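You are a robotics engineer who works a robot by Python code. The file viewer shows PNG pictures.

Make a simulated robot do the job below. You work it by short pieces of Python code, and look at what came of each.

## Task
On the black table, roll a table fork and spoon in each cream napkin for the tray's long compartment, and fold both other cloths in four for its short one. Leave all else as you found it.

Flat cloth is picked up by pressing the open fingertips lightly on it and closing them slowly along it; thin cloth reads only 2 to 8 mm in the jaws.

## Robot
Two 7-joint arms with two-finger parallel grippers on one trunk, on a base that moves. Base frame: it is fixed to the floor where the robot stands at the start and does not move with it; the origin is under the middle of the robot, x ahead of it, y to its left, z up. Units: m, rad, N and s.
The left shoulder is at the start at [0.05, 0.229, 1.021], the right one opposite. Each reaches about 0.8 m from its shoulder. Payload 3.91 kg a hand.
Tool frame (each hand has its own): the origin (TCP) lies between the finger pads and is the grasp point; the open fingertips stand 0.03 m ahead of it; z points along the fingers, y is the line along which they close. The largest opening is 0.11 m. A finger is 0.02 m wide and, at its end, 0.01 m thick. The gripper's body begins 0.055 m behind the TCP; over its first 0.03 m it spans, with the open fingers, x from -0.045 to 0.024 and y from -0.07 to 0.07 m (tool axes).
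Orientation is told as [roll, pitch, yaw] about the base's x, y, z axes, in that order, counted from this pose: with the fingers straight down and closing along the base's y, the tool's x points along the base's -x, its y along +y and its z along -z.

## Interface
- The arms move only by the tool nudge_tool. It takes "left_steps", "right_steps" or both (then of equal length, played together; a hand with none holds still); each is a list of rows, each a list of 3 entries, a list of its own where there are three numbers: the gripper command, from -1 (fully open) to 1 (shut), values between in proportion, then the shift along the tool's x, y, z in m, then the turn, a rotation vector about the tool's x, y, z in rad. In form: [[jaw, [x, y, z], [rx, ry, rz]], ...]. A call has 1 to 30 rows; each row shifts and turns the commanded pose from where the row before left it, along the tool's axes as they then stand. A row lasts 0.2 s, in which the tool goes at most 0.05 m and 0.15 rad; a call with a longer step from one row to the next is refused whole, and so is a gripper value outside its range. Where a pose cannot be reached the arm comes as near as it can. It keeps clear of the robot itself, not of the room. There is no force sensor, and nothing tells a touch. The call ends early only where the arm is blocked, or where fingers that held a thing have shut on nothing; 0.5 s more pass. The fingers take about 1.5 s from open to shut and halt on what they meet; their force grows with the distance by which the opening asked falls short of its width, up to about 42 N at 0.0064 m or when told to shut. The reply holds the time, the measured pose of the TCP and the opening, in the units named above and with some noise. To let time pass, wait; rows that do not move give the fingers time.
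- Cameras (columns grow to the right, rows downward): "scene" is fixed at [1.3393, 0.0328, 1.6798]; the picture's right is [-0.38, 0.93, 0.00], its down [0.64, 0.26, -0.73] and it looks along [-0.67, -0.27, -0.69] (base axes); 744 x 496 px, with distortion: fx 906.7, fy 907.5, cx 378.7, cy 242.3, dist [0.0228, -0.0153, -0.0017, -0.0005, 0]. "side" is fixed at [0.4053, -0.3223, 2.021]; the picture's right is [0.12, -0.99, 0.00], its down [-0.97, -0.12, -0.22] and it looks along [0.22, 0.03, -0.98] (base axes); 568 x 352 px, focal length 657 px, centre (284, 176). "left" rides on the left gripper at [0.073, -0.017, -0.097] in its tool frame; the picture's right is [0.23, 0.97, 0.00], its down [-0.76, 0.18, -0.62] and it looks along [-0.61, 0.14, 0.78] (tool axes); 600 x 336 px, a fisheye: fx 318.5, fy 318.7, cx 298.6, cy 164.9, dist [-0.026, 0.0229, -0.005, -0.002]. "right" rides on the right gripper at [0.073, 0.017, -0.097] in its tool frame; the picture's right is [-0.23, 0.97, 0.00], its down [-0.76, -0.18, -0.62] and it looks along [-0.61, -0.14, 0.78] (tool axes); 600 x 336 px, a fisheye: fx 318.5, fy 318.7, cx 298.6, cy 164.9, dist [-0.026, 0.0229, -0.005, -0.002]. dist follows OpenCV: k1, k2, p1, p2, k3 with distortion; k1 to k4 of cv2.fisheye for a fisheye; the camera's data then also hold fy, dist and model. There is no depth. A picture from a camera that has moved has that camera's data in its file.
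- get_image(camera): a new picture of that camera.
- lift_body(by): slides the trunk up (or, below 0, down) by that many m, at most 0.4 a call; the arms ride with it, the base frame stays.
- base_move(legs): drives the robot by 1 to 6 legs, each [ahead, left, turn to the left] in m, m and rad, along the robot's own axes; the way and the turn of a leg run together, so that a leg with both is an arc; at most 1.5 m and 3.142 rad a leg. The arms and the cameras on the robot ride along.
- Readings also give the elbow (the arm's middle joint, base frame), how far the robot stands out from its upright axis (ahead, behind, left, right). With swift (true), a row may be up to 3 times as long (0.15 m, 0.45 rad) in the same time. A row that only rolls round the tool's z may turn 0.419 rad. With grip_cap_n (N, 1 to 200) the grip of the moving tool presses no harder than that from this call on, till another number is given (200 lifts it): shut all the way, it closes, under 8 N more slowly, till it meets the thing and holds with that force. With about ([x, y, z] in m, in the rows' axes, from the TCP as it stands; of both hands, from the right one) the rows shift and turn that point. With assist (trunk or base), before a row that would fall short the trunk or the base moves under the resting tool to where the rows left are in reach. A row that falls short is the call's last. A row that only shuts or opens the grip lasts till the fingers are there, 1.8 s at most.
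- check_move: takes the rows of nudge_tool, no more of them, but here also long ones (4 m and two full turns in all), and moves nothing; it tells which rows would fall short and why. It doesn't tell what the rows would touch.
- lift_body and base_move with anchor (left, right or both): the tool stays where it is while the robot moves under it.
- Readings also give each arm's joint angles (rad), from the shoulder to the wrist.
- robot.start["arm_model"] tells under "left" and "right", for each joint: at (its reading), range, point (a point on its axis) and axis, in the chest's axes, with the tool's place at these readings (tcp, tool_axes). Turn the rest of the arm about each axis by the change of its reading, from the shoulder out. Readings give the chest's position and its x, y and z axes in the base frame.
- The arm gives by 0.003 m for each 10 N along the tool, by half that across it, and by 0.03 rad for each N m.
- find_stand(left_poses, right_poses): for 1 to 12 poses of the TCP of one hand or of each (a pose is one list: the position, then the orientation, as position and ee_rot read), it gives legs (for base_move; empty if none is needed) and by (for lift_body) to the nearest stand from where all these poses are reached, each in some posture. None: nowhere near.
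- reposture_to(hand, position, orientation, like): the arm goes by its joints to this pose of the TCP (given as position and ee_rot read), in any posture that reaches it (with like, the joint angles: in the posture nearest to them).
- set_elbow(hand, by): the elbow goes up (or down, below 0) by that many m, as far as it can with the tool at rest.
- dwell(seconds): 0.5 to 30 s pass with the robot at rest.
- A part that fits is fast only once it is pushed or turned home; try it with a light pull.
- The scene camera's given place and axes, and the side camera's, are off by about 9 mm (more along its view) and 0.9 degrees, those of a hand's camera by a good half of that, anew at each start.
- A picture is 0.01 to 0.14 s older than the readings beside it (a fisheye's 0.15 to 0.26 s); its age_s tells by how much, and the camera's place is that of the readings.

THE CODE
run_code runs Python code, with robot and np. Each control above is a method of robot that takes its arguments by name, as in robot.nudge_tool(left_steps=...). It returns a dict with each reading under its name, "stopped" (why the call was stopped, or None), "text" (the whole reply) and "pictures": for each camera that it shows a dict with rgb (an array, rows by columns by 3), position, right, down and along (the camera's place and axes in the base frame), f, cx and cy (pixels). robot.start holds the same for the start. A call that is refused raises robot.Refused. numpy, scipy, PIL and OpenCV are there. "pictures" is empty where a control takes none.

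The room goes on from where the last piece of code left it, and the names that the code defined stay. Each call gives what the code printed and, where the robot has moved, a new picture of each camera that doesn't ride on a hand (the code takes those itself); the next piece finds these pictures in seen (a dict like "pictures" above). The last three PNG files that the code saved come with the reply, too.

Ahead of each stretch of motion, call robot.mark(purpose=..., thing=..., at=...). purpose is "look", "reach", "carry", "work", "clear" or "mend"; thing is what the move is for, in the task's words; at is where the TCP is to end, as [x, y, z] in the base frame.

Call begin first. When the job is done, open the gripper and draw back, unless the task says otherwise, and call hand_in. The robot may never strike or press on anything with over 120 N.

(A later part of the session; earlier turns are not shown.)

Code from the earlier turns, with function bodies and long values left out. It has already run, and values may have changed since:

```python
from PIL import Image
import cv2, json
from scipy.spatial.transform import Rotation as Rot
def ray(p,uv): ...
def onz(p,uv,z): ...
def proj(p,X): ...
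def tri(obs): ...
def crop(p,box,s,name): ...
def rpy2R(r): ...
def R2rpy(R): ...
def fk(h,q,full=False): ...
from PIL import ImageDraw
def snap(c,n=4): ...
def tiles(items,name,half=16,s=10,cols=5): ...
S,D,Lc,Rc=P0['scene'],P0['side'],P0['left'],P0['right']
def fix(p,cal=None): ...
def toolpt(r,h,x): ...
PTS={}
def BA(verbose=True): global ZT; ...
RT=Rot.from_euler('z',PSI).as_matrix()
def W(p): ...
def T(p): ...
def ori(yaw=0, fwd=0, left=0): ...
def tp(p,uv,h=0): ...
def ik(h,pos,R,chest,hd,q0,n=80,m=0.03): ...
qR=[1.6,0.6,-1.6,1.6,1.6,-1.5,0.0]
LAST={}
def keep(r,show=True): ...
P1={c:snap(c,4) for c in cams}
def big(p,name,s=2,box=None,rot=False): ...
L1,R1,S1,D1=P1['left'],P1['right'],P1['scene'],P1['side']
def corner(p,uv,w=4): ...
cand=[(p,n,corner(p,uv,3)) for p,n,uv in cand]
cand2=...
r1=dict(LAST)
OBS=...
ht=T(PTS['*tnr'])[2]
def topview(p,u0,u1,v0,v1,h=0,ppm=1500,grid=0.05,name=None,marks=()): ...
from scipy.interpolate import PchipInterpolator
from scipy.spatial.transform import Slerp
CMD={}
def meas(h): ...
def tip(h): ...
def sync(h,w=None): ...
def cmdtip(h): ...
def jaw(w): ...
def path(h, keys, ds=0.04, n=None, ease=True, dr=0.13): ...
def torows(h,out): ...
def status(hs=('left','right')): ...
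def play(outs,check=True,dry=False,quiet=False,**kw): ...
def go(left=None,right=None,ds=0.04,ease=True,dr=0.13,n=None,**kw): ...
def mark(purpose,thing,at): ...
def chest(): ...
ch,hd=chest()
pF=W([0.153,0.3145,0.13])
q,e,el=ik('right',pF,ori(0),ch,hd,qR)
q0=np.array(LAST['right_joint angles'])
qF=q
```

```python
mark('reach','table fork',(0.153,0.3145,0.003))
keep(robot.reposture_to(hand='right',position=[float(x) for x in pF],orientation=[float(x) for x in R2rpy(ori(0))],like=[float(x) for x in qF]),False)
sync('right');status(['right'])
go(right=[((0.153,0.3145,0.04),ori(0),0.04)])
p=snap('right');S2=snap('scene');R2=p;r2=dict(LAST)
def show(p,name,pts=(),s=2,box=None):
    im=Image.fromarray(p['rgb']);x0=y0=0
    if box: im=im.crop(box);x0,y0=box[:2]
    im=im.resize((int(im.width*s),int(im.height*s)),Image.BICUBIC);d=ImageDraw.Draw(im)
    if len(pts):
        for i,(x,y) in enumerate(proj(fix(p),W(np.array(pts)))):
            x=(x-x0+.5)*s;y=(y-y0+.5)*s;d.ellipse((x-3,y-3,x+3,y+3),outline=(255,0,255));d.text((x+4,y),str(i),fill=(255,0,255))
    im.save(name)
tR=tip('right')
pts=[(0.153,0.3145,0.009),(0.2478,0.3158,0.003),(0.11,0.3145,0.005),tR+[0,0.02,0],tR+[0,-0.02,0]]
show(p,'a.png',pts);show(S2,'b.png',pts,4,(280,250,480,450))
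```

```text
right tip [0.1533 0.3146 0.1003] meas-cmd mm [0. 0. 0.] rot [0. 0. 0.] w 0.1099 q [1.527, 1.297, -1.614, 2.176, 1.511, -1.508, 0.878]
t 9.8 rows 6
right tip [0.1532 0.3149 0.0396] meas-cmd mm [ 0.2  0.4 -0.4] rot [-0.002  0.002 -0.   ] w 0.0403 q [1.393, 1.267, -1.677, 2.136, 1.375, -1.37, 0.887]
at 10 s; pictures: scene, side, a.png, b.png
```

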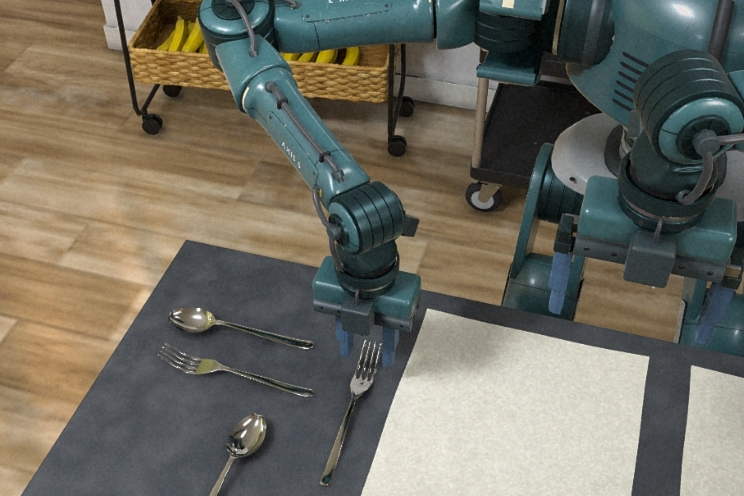

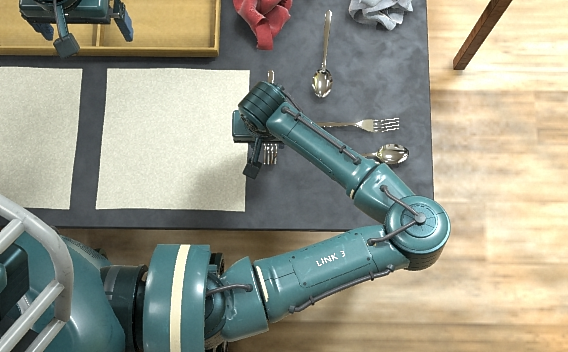

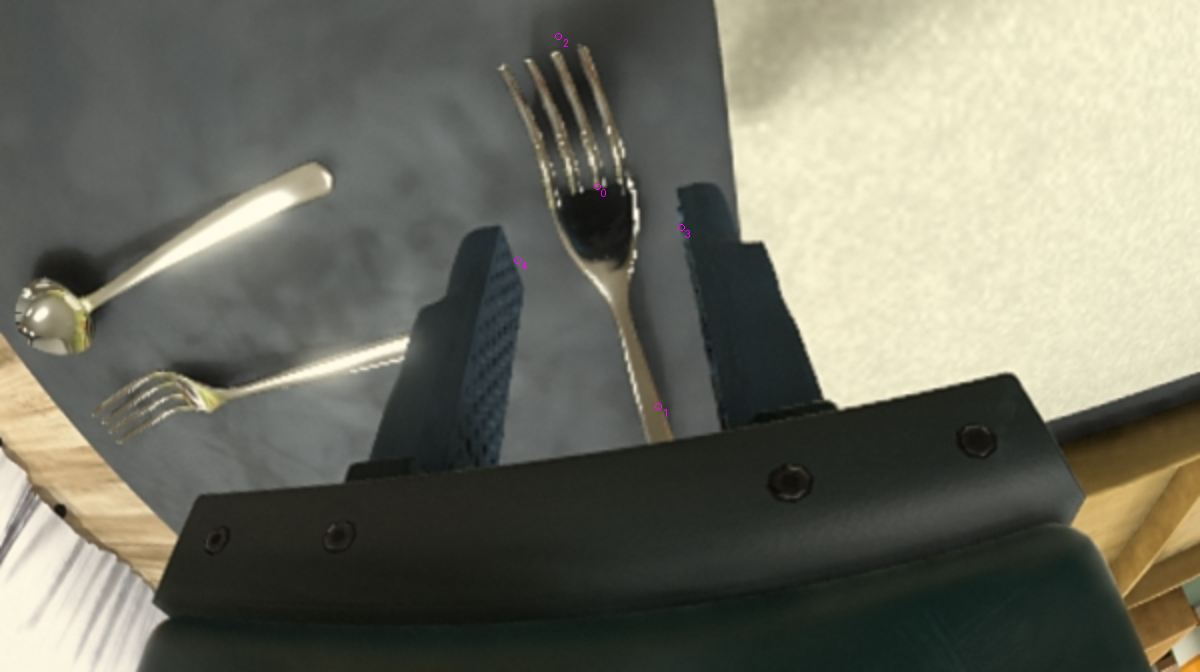

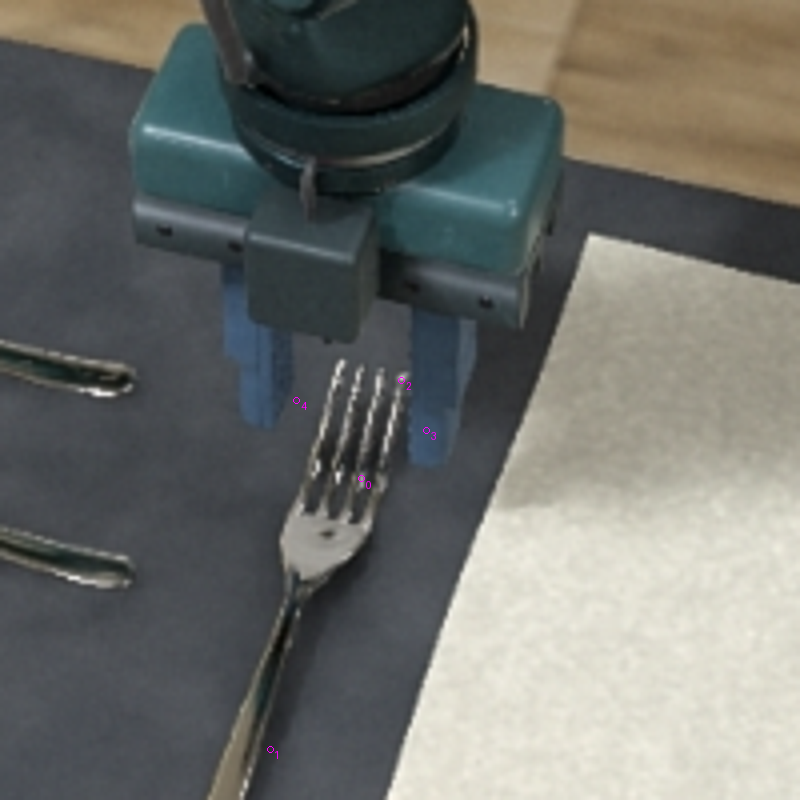

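```python
S3=snap('scene');R3=snap('right');D3=snap('side')
print(np.abs(S3['rgb'].astype(int)-S2['rgb'])[330:490,310:390].mean())
topview(S3,0.05,0.40,0.2,0.42,h=0.005,ppm=2800,name='a.png');topview(R3,0.05,0.40,0.2,0.42,h=0.005,ppm=2800,name='b.png')
a=Image.open('a.png');b=Image.open('b.png');c=Image.new('RGB',(a.width*2,a.height));c.paste(a,(0,0));c.paste(b,(a.width,0));c.save('a.png')
import os;os.remove('b.png')
X,e=tri([(fix(S3),(353.8,399)),(fix(R3),(310,151))]);print('neck',T(X),e)
print('end',tp(S3,(324.5,485),0.003))
```

```text
1.4697135416666667
neck [0.1971 0.31   0.0046] [0.0021, 0.0021]
end [[0.313 0.311 0.003]]
at 10 s; pictures: a.png
```

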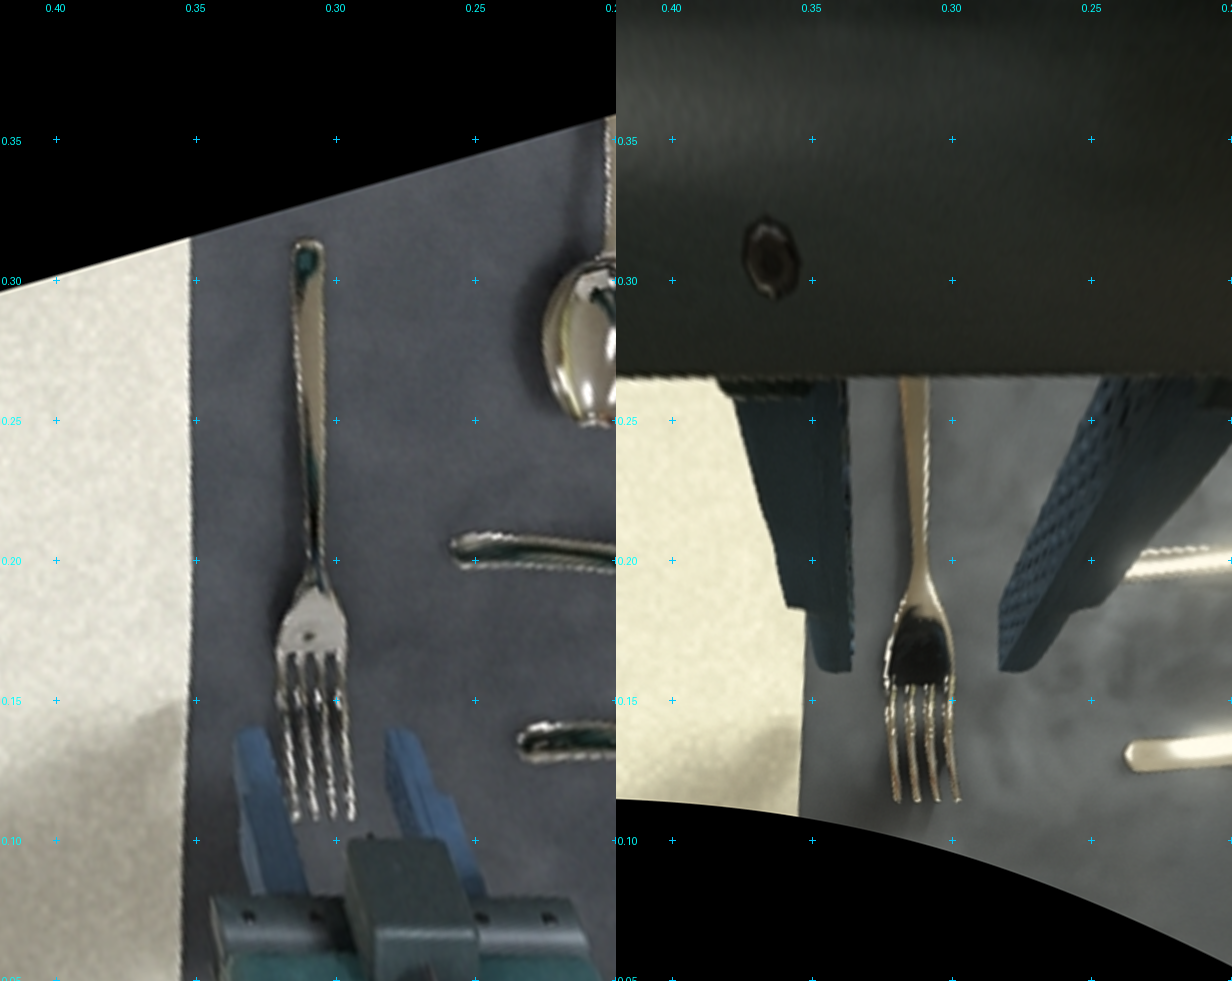

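```python
mark('reach','table fork',(0.215,0.3122,0.003))
go(right=[((0.205,0.3124,0.028),None,0.034),((0.215,0.3122,0.003),None,0.03)],ds=0.025)
def grip(hs,w,rows=1,**kw):
    return play({h:[(CMD[h][0],CMD[h][1],w)]*rows for h in hs},check=False,**kw)
p=snap('right',2);show(p,'a.png',[tip('right')])
```

```text
t 11.2 rows 5
right tip [0.2149 0.3122 0.0035] meas-cmd mm [-0.1 -0.   0.5] rot [-0.002  0.004  0.002] w 0.0317 q [1.33, 1.098, -1.669, 1.852, 1.375, -1.307, 0.78]
at 11 s; pictures: scene, side, a.png
```

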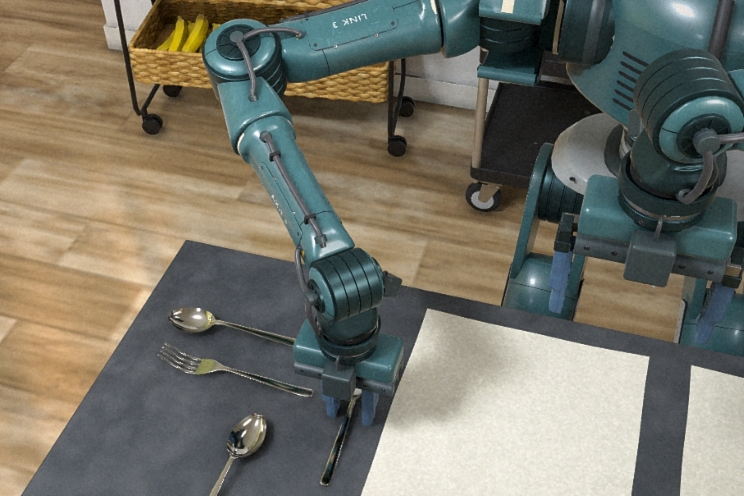

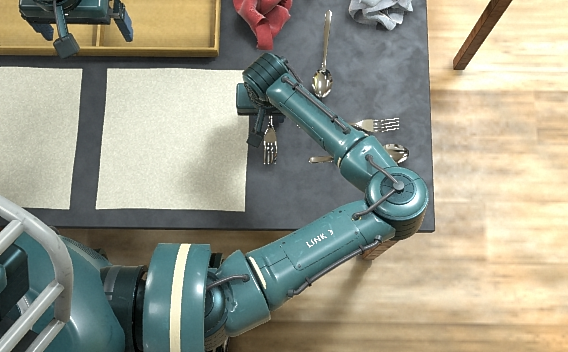

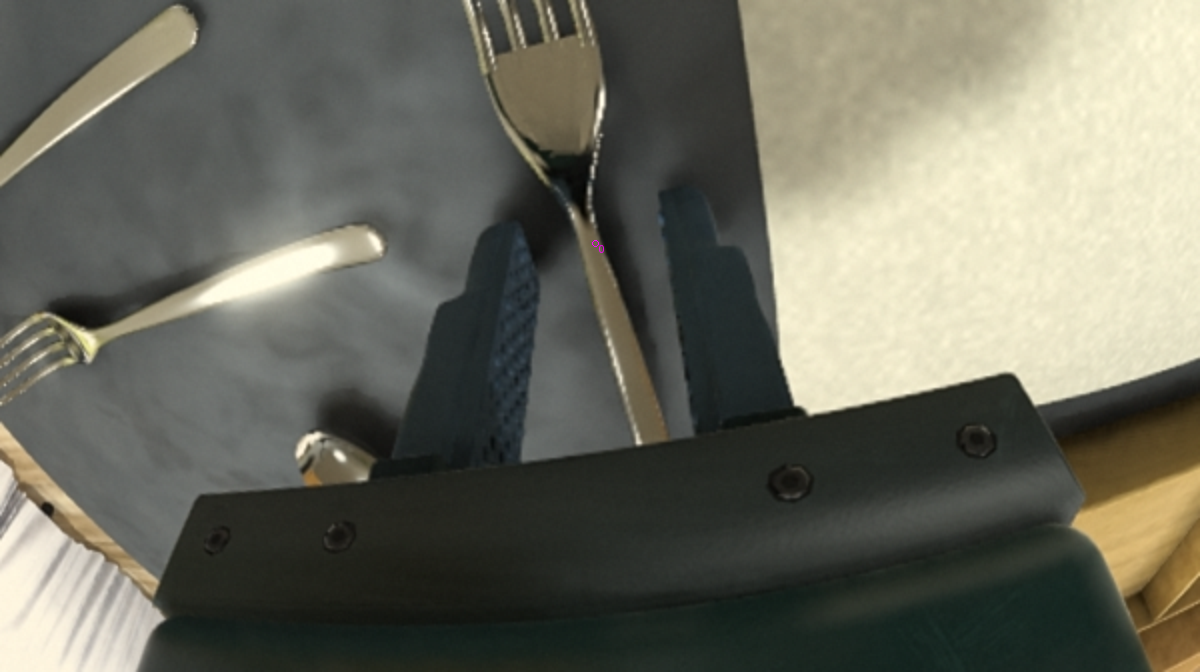

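```python
grip(['right'],0.0,grip_cap_n=20)
assert 0.003<LAST['right_grip_width']<0.014
mark('carry','table fork',(0.110,0.494,0.007))
go(right=[((0.21,0.318,0.04),ori(8)),((0.13,0.46,0.05),ori(80)),((0.110,0.494,0.022),ori(90))],left=[((0.06,0.72,0.12),ori(-90),0.045)])
p=snap('right',2);show(p,'a.png',[tip('right')]);p=snap('left',2);show(p,'b.png',[T(PTS['Anl']),T(PTS['Anr'])])
```

```text
t 13.0 rows 1
right tip [0.215  0.312  0.0035] meas-cmd mm [-0.  -0.2  0.5] rot [ 0.004 -0.002 -0.001] w 0.0063 q [1.326, 1.103, -1.665, 1.857, 1.372, -1.302, 0.784]
t 16.2 rows 14
left tip [0.0595 0.7198 0.1196] meas-cmd mm [-0.5 -0.2 -0.4] rot [-0.005 -0.002 -0.001] w 0.0446 q [1.658, 0.639, -1.679, 2.438, 1.571, -1.475, 0.229]
right tip [0.1097 0.4946 0.0213] meas-cmd mm [-0.3  0.6 -0.7] rot [ 0.     0.    -0.003] w 0.0063 q [1.377, 0.723, -1.763, 2.238, 1.253, -1.414, -0.017]
at 16 s; pictures: scene, side, a.png, b.png
```

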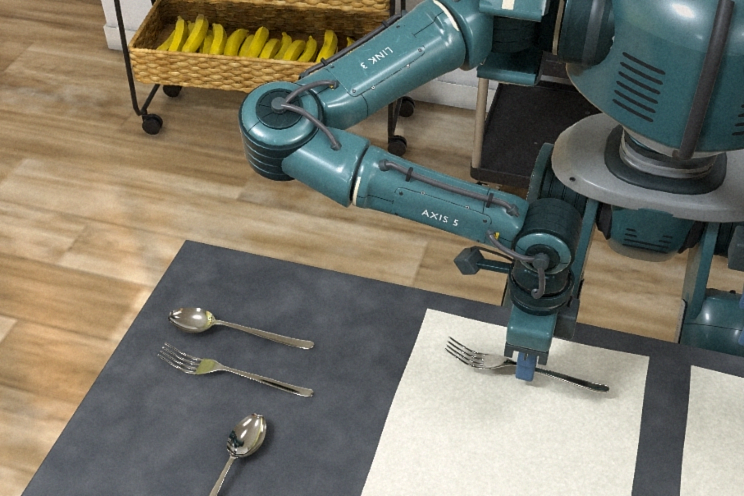

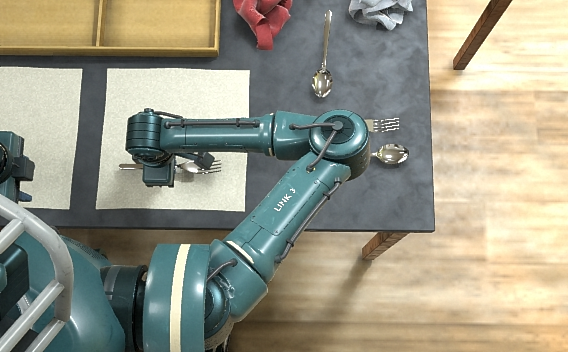

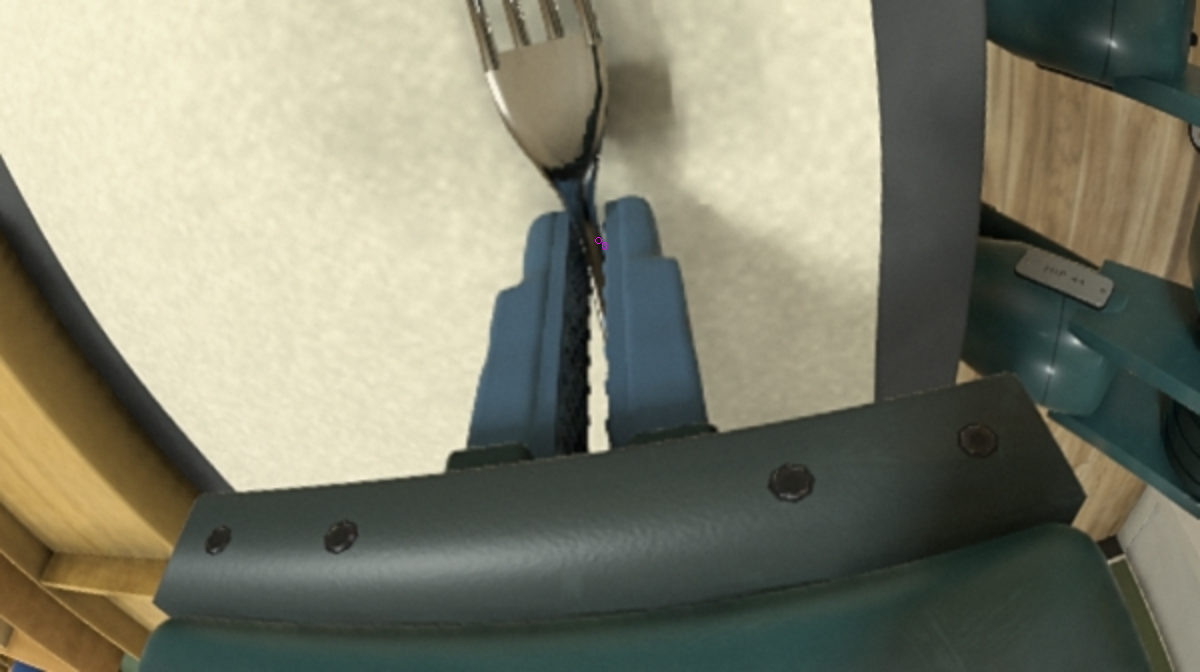

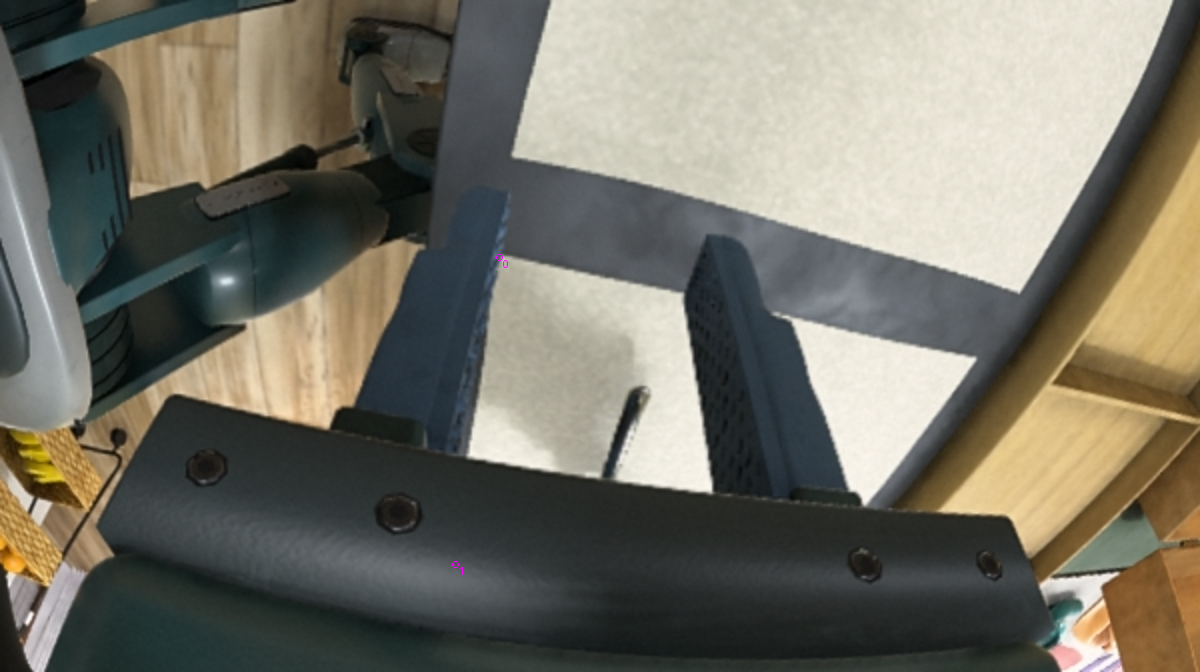

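```python
go(right=[((0.110,0.494,0.0058),None)],ds=0.012)
grip(['right'],0.028)
p=snap('right',2);show(p,'b.png',[tip('right')]);RF=p
mark('reach','table spoon',(0.338,0.2035,0.01))
go(right=[((0.112,0.49,0.04),ori(88),0.032),((0.25,0.30,0.075),ori(25)),((0.333,0.206,0.045),ori(-4),0.035)])
p=snap('right');show(p,'a.png',[(0.338,0.2035,0.016),(0.316,0.205,0.018),(0.256,0.21,0.018),(0.38,0.2008,0.01)])
```

```text
t 17.1 rows 3
right tip [0.1096 0.4946 0.0056] meas-cmd mm [-0.4  0.6 -0.2] rot [ 0.002 -0.    -0.005] w 0.0063 q [1.344, 0.717, -1.784, 2.215, 1.211, -1.389, -0.019]
t 17.9 rows 1
right tip [0.1096 0.4947 0.0056] meas-cmd mm [-0.4  0.7 -0.2] rot [ 0.002 -0.    -0.005] w 0.0284 q [1.344, 0.717, -1.784, 2.215, 1.211, -1.389, -0.019]
t 21.4 rows 15
right tip [0.3325 0.2057 0.0446] meas-cmd mm [-0.5 -0.3 -0.4] rot [ 0.003 -0.002 -0.004] w 0.0353 q [1.445, 0.941, -1.634, 1.192, 1.566, -1.389, 0.325]
at 21 s; pictures: scene, side, b.png, a.png
```

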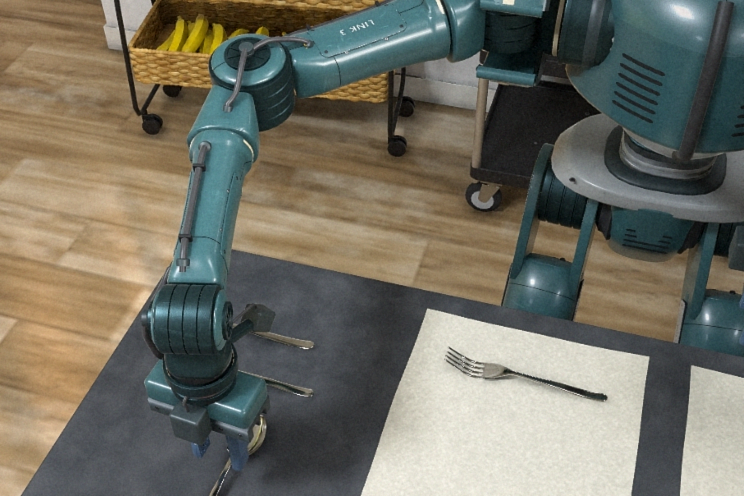

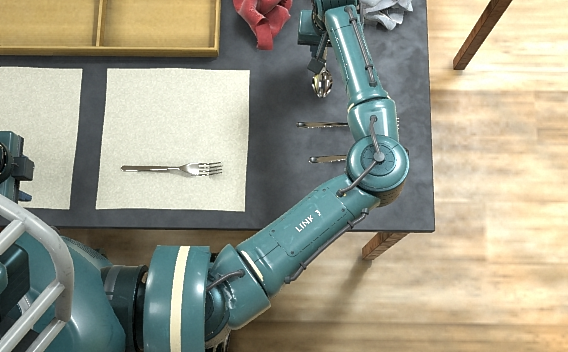

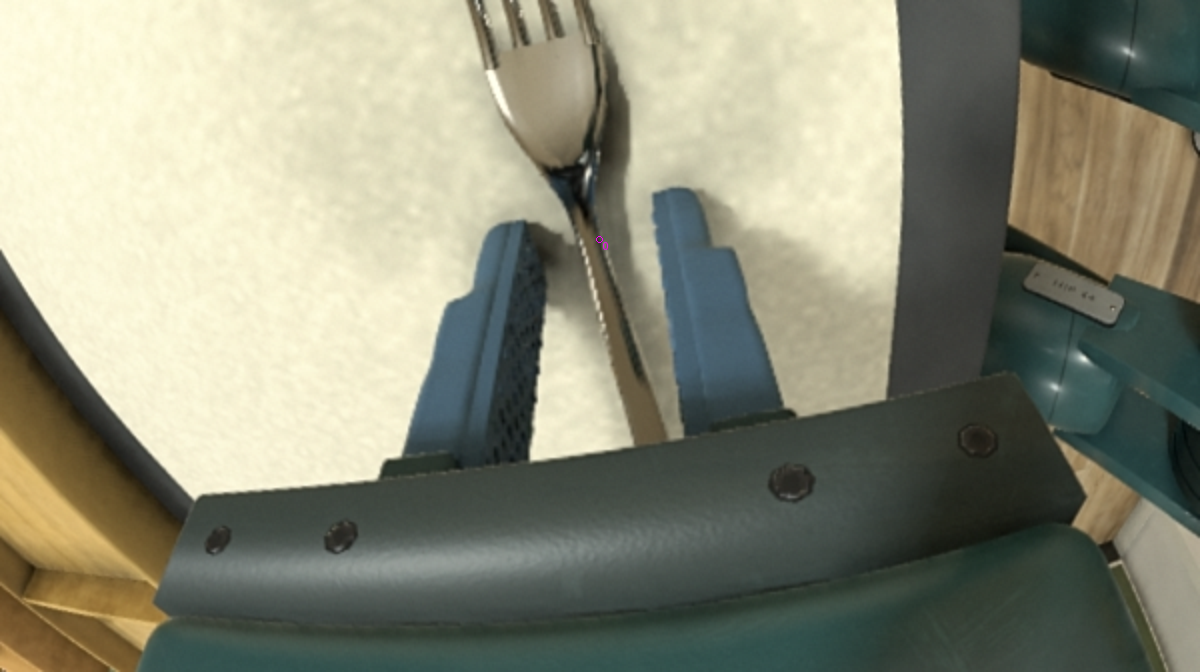

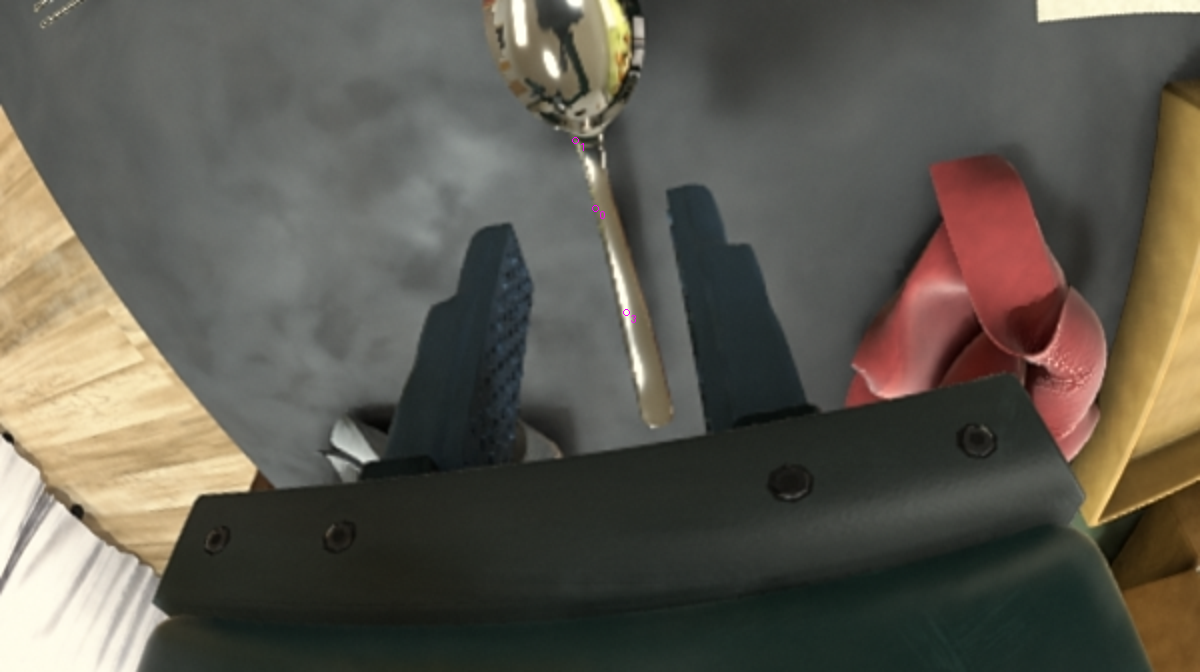

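```python
Ra=p
go(right=[((0.336,0.2062,0.009),None,0.03)],ds=0.02)
Rb=snap('right',2);show(Rb,'b.png',[tip('right')])
grip(['right'],0.0,grip_cap_n=20)
assert 0.003<LAST['right_grip_width']<0.014
mark('carry','table spoon',(0.110,0.496,0.018))
go(right=[((0.33,0.212,0.045),ori(3)),((0.15,0.45,0.07),ori(76)),((0.110,0.496,0.042),ori(90))])
p=snap('right',2);show(p,'a.png',[tip('right')])
p=snap('scene');show(p,'c.png',[],5,(420,290,650,440))
```

```text
t 22.3 rows 3
right tip [0.3357 0.2063 0.0079] meas-cmd mm [-0.3  0.1 -1.1] rot [ 0.003 -0.002 -0.004] w 0.0297 q [1.374, 0.902, -1.632, 1.129, 1.553, -1.319, 0.302]
t 24.1 rows 1
right tip [0.3358 0.2061 0.0088] meas-cmd mm [-0.2 -0.1 -0.2] rot [ 0.002 -0.004 -0.002] w 0.0053 q [1.374, 0.904, -1.632, 1.131, 1.553, -1.321, 0.302]
t 27.4 rows 14
right tip [0.1096 0.4967 0.0417] meas-cmd mm [-0.4  0.7 -0.3] rot [ 0.003 -0.002 -0.006] w 0.0053 q [1.417, 0.723, -1.733, 2.26, 1.309, -1.438, -0.005]
at 27 s; pictures: scene, side, b.png, a.png, c.png
```

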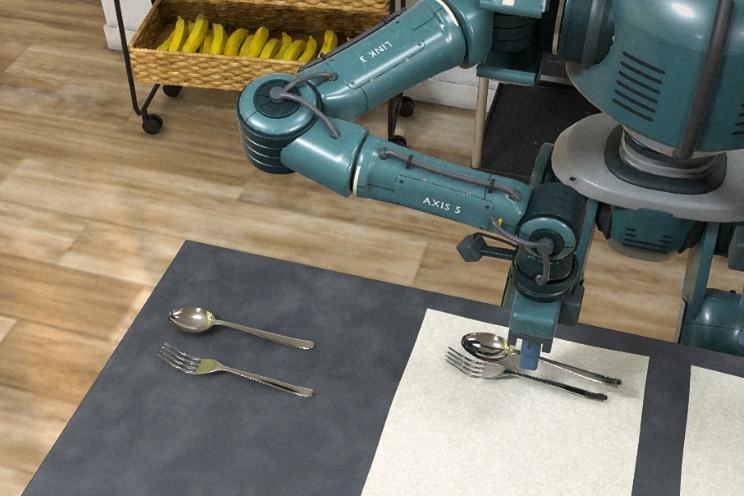

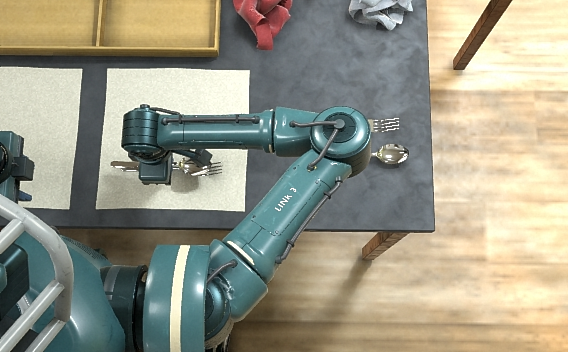

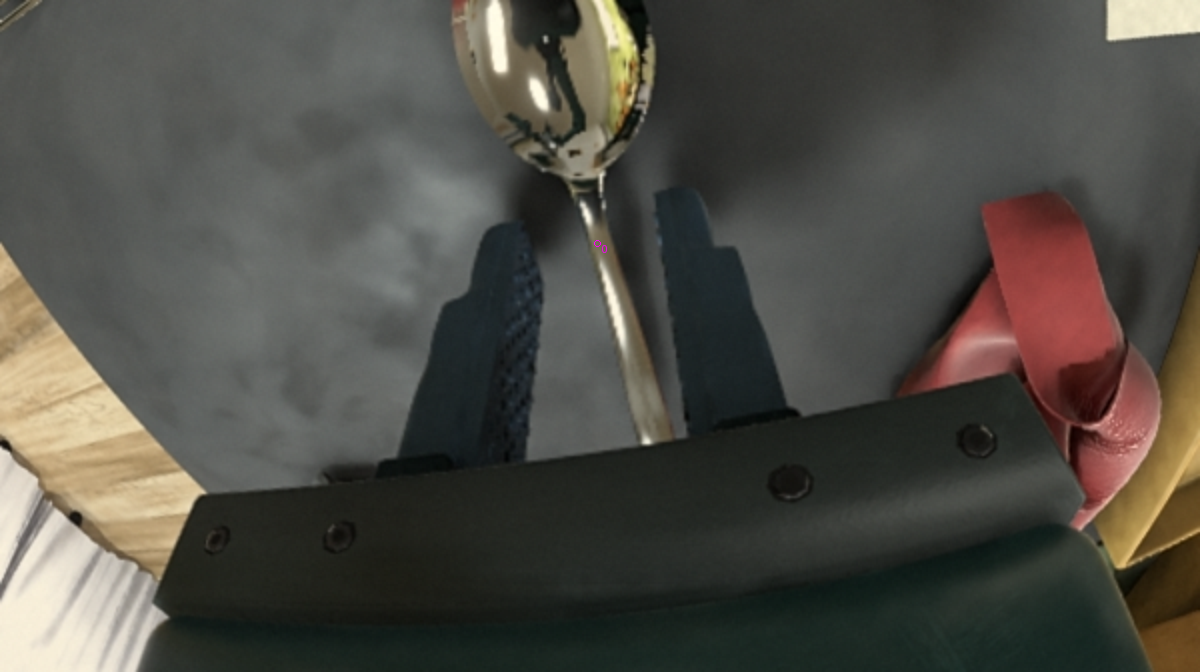

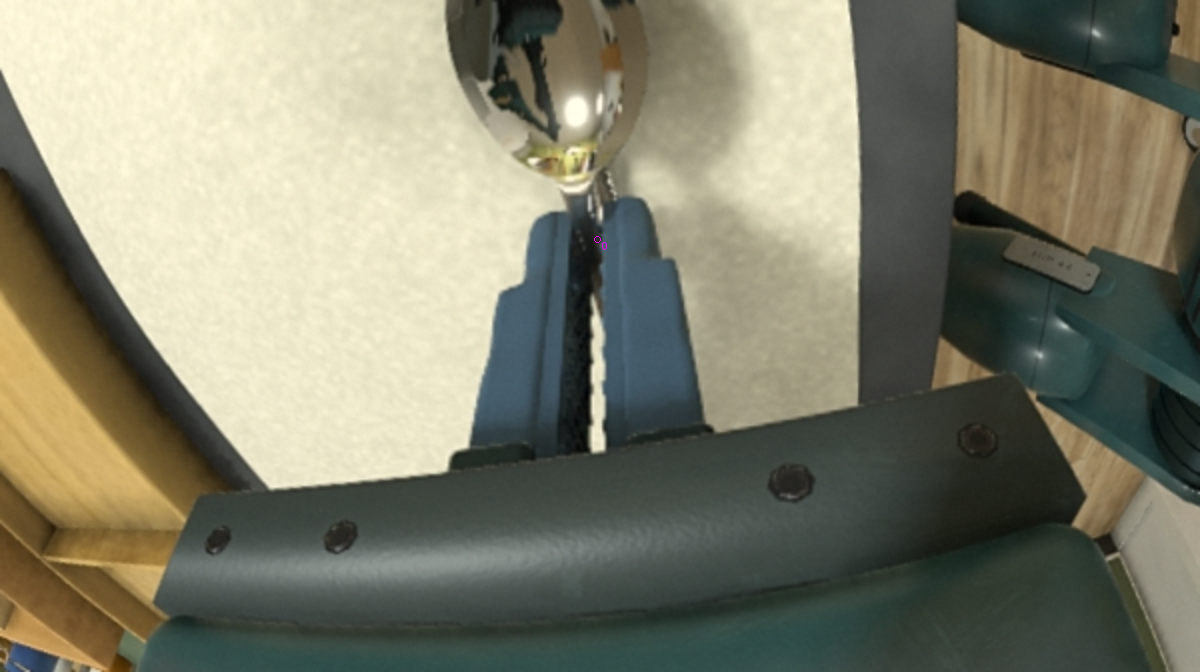

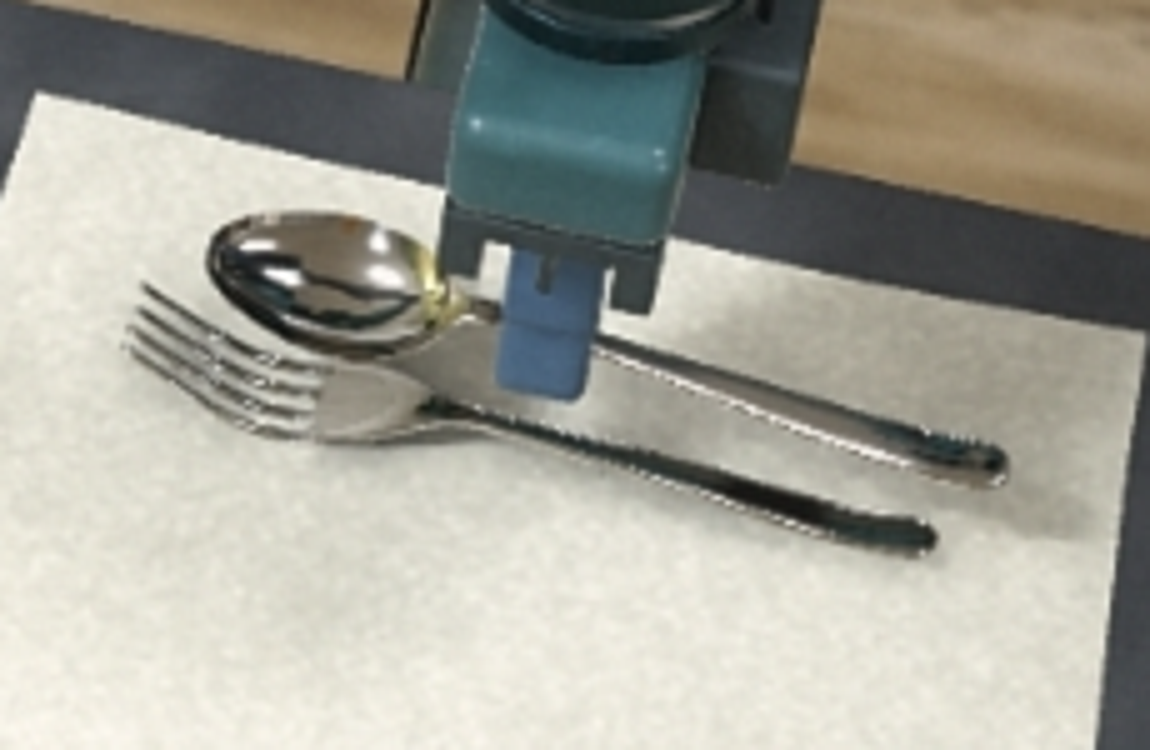

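```python
go(right=[((0.110,0.494,0.0168),None)],ds=0.012)
grip(['right'],0.026)
p=snap('scene');show(p,'c.png',[],5,(420,290,650,440))
```

```text
t 28.5 rows 4
right tip [0.1103 0.4946 0.0169] meas-cmd mm [0.3 0.6 0.1] rot [ 0.003 -0.002 -0.004] w 0.0053 q [1.367, 0.723, -1.77, 2.229, 1.239, -1.403, -0.023]
t 29.0 rows 1
right tip [0.1103 0.4947 0.0168] meas-cmd mm [0.3 0.7 0. ] rot [ 0.003 -0.002 -0.004] w 0.0264 q [1.367, 0.723, -1.77, 2.229, 1.239, -1.401, -0.023]
at 29 s; pictures: scene, side, c.png
```

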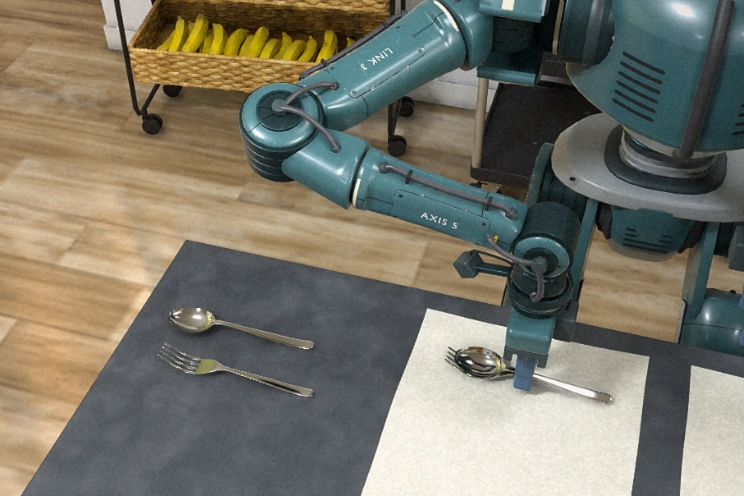

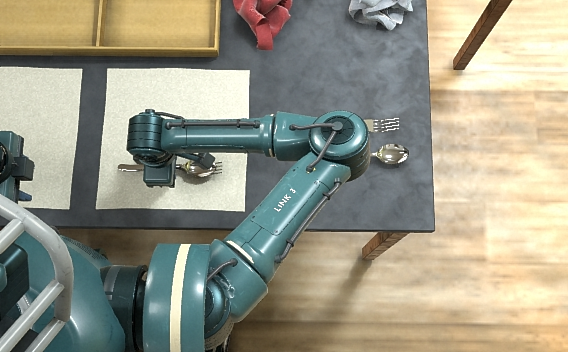

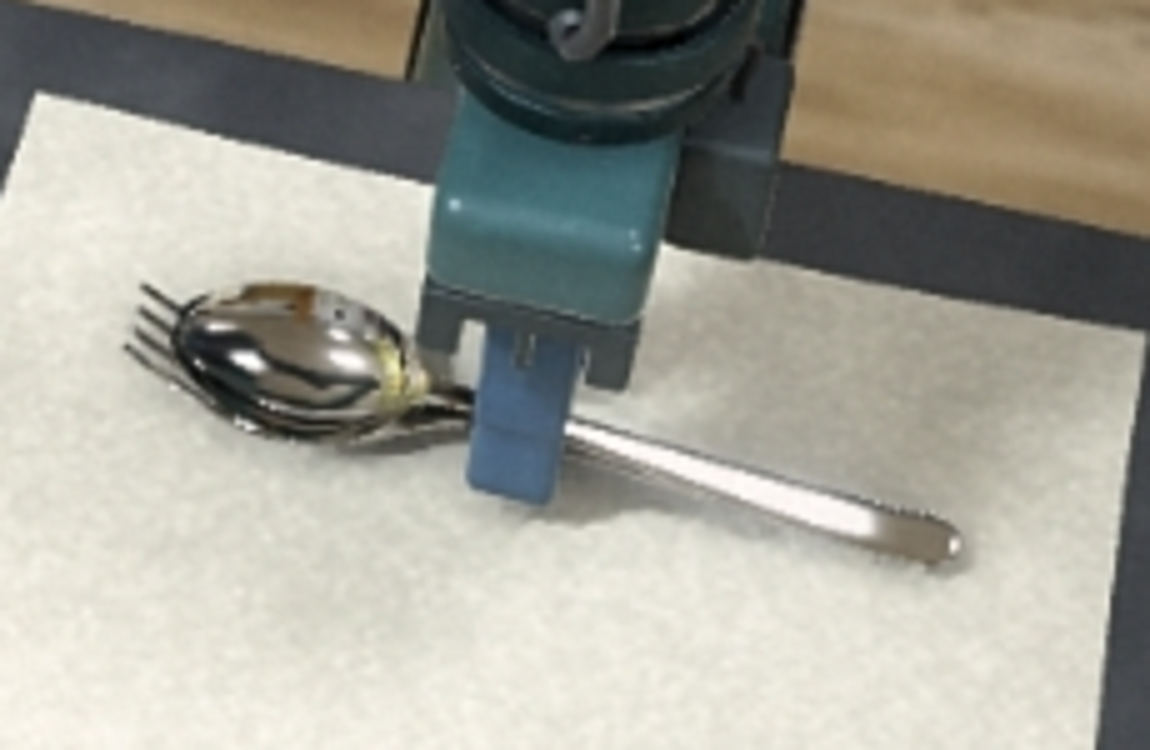

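```python
mark('reach','near edge of the cream napkin',(0.056,0.377,0.002))
kw=dict(right=[((0.108,0.485,0.05),None,0.032),((0.07,0.40,0.05),None,0.04),((0.056,0.377,0.02),None,0.04)],left=[((0.058,0.63,0.06),None,0.04),((0.056,0.613,0.02),None,0.04)])
go(**kw,dry=True)
```

```text
6 every row is in reach
at 29 s; pictures: scene, side
```

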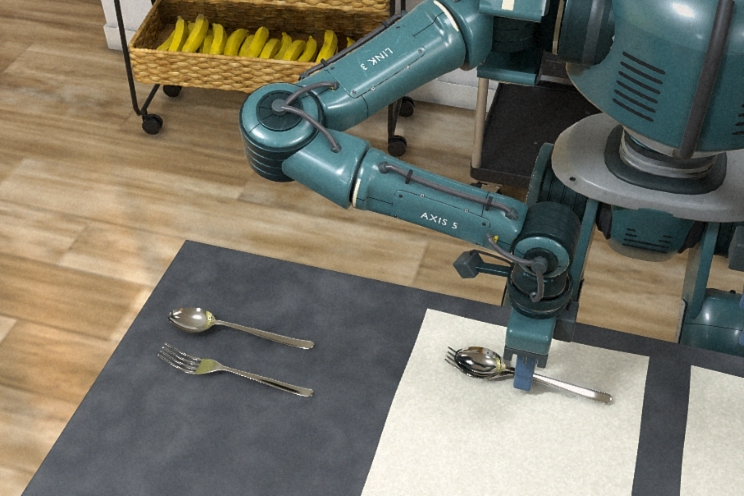

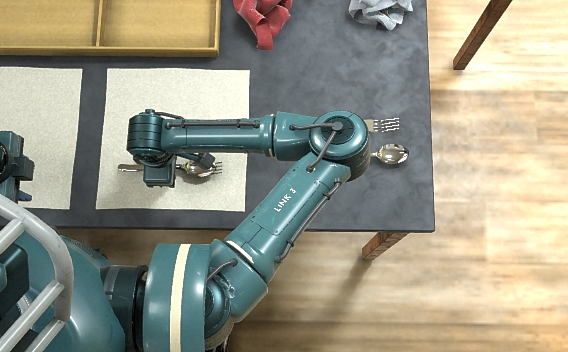

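```python
def fixcheck(c): return 'every row is in reach' in c['text']
def play(outs,check=True,dry=False,quiet=False,**kw):
    N=len(next(iter(outs.values())))
    for a in range(0,N,30):
        args={h+'_steps':torows(h,o[a:a+30]) for h,o in outs.items()}
        if check or dry:
            c=robot.check_move(**args)
            if dry: print(N,c['text']);return c
            if not fixcheck(c): print('CHECK:',c['text']);raise RuntimeError('check')
        r=keep(robot.nudge_tool(**args,**kw),False)
        for h,o in outs.items(): CMD[h]=list(o[min(a+30,N)-1])
        if r['stopped']:
            print('STOPPED',r['text'])
            for h in outs: sync(h)
            status(outs);raise RuntimeError('stopped')
    if not quiet: print('t',LAST['t'],'rows',N);status(outs)
    return r
go(right=[((0.110,0.495,0.042),None,0.03),((0.085,0.44,0.055),None,0.04),((0.056,0.377,0.018),None,0.04)],left=[((0.058,0.63,0.06),None,0.04),((0.056,0.613,0.018),None,0.04)],ds=0.026)
def both(pl=(),pr=(),name='a.png',s=1.5,n=2,box=None):
    global PL,PR
    PL=snap('left',n);PR=snap('right',n)
    show(PL,'_l.png',pl,s,box);show(PR,'_r.png',pr,s,box)
    a=Image.open('_l.png');b=Image.open('_r.png');c=Image.new('RGB',(a.width,a.height*2));c.paste(a,(0,0));c.paste(b,(0,a.height))
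    os.remove('_l.png');os.remove('_r.png');c.save(name)
both([T(PTS['Anl']),T(PTS['Bnr'])],[T(PTS['Anr'])],s=2)
```

```text
t 31.1 rows 8
left tip [0.0561 0.6128 0.0174] meas-cmd mm [ 0.1 -0.2 -0.6] rot [-0.002 -0.002  0.001] w 0.0416 q [1.449, 0.201, -1.862, 2.121, 1.297, -1.368, 0.4]
right tip [0.056  0.3773 0.0173] meas-cmd mm [-0.   0.3 -0.7] rot [ 0.002 -0.003 -0.002] w 0.0389 q [1.354, 1.241, -1.85, 2.478, 1.133, -1.333, -0.272]
at 31 s; pictures: scene, side, a.png
```

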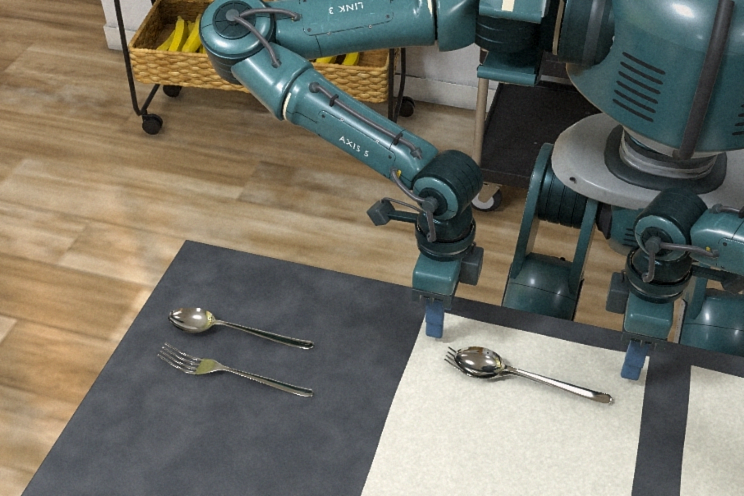

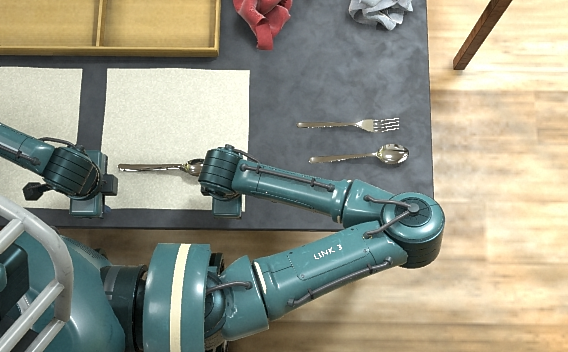

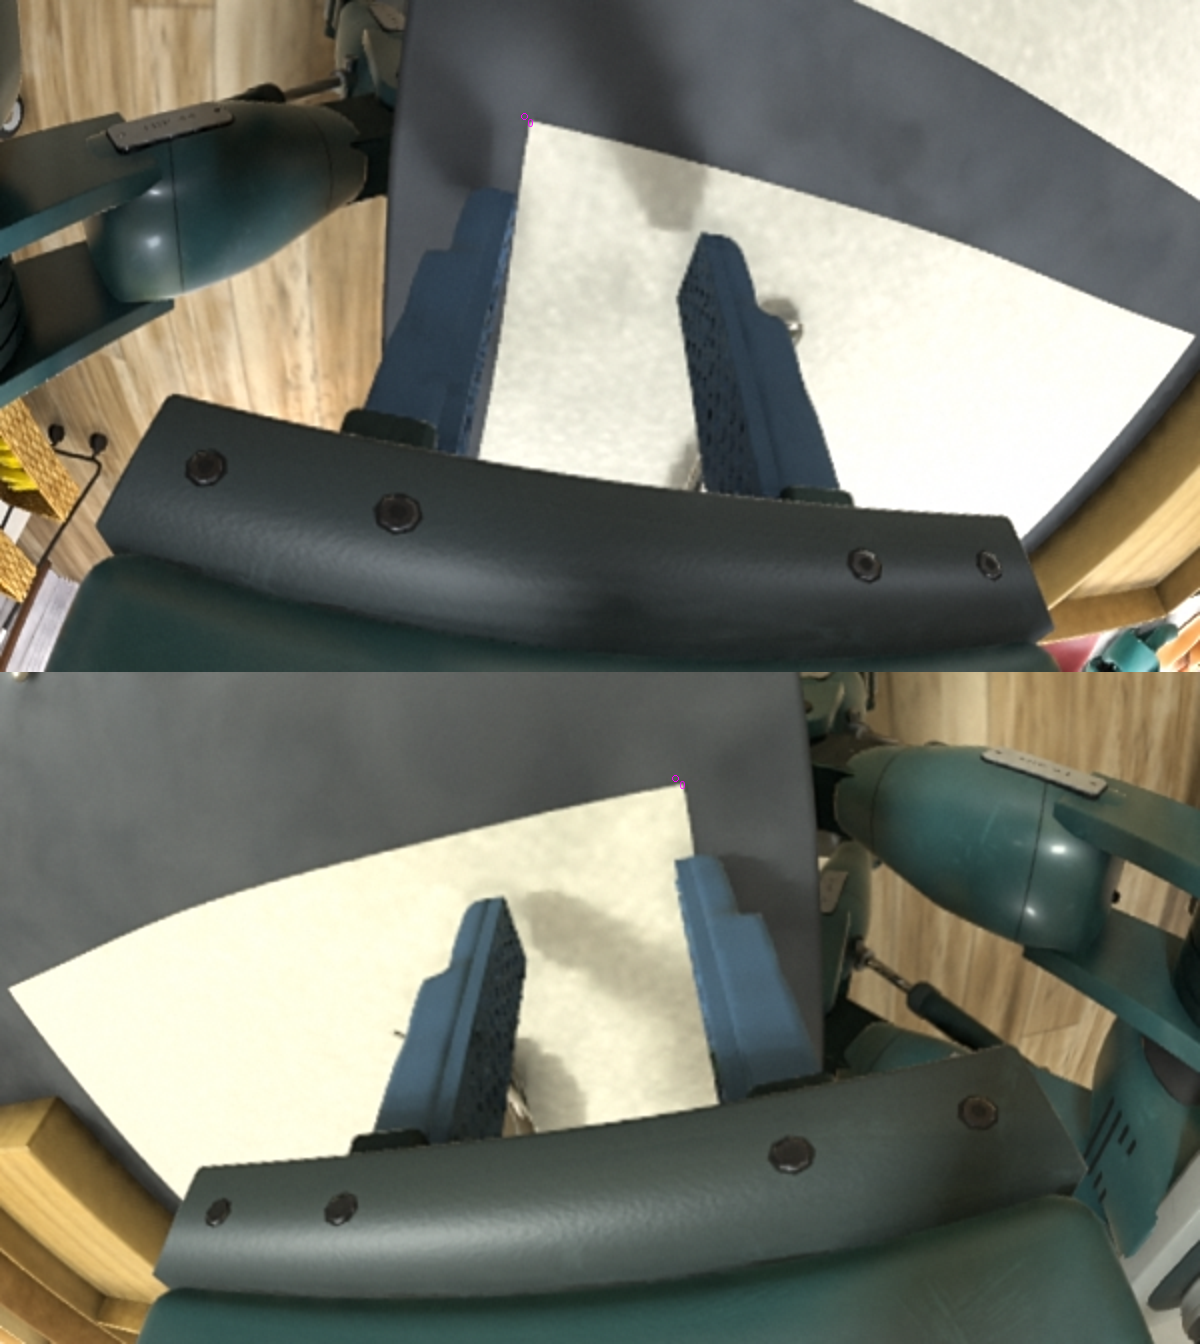

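```python
go(right=[((0.0545,0.377,0.0),None,0.04)],left=[((0.059,0.613,0.0),None,0.04)],ds=0.007)
both(s=2,box=(150,20,450,220))
```

```text
t 32.4 rows 4
left tip [0.0582 0.6124 0.0041] meas-cmd mm [-0.8 -0.6  4.1] rot [-0.005  0.004 -0.001] w 0.0396 q [1.422, 0.202, -1.883, 2.093, 1.271, -1.346, 0.377]
right tip [0.0549 0.3781 0.0054] meas-cmd mm [0.4 1.1 5.4] rot [-0.002  0.002 -0.   ] w 0.0389 q [1.321, 1.223, -1.864, 2.452, 1.101, -1.316, -0.271]
at 32 s; pictures: scene, side, a.png
```

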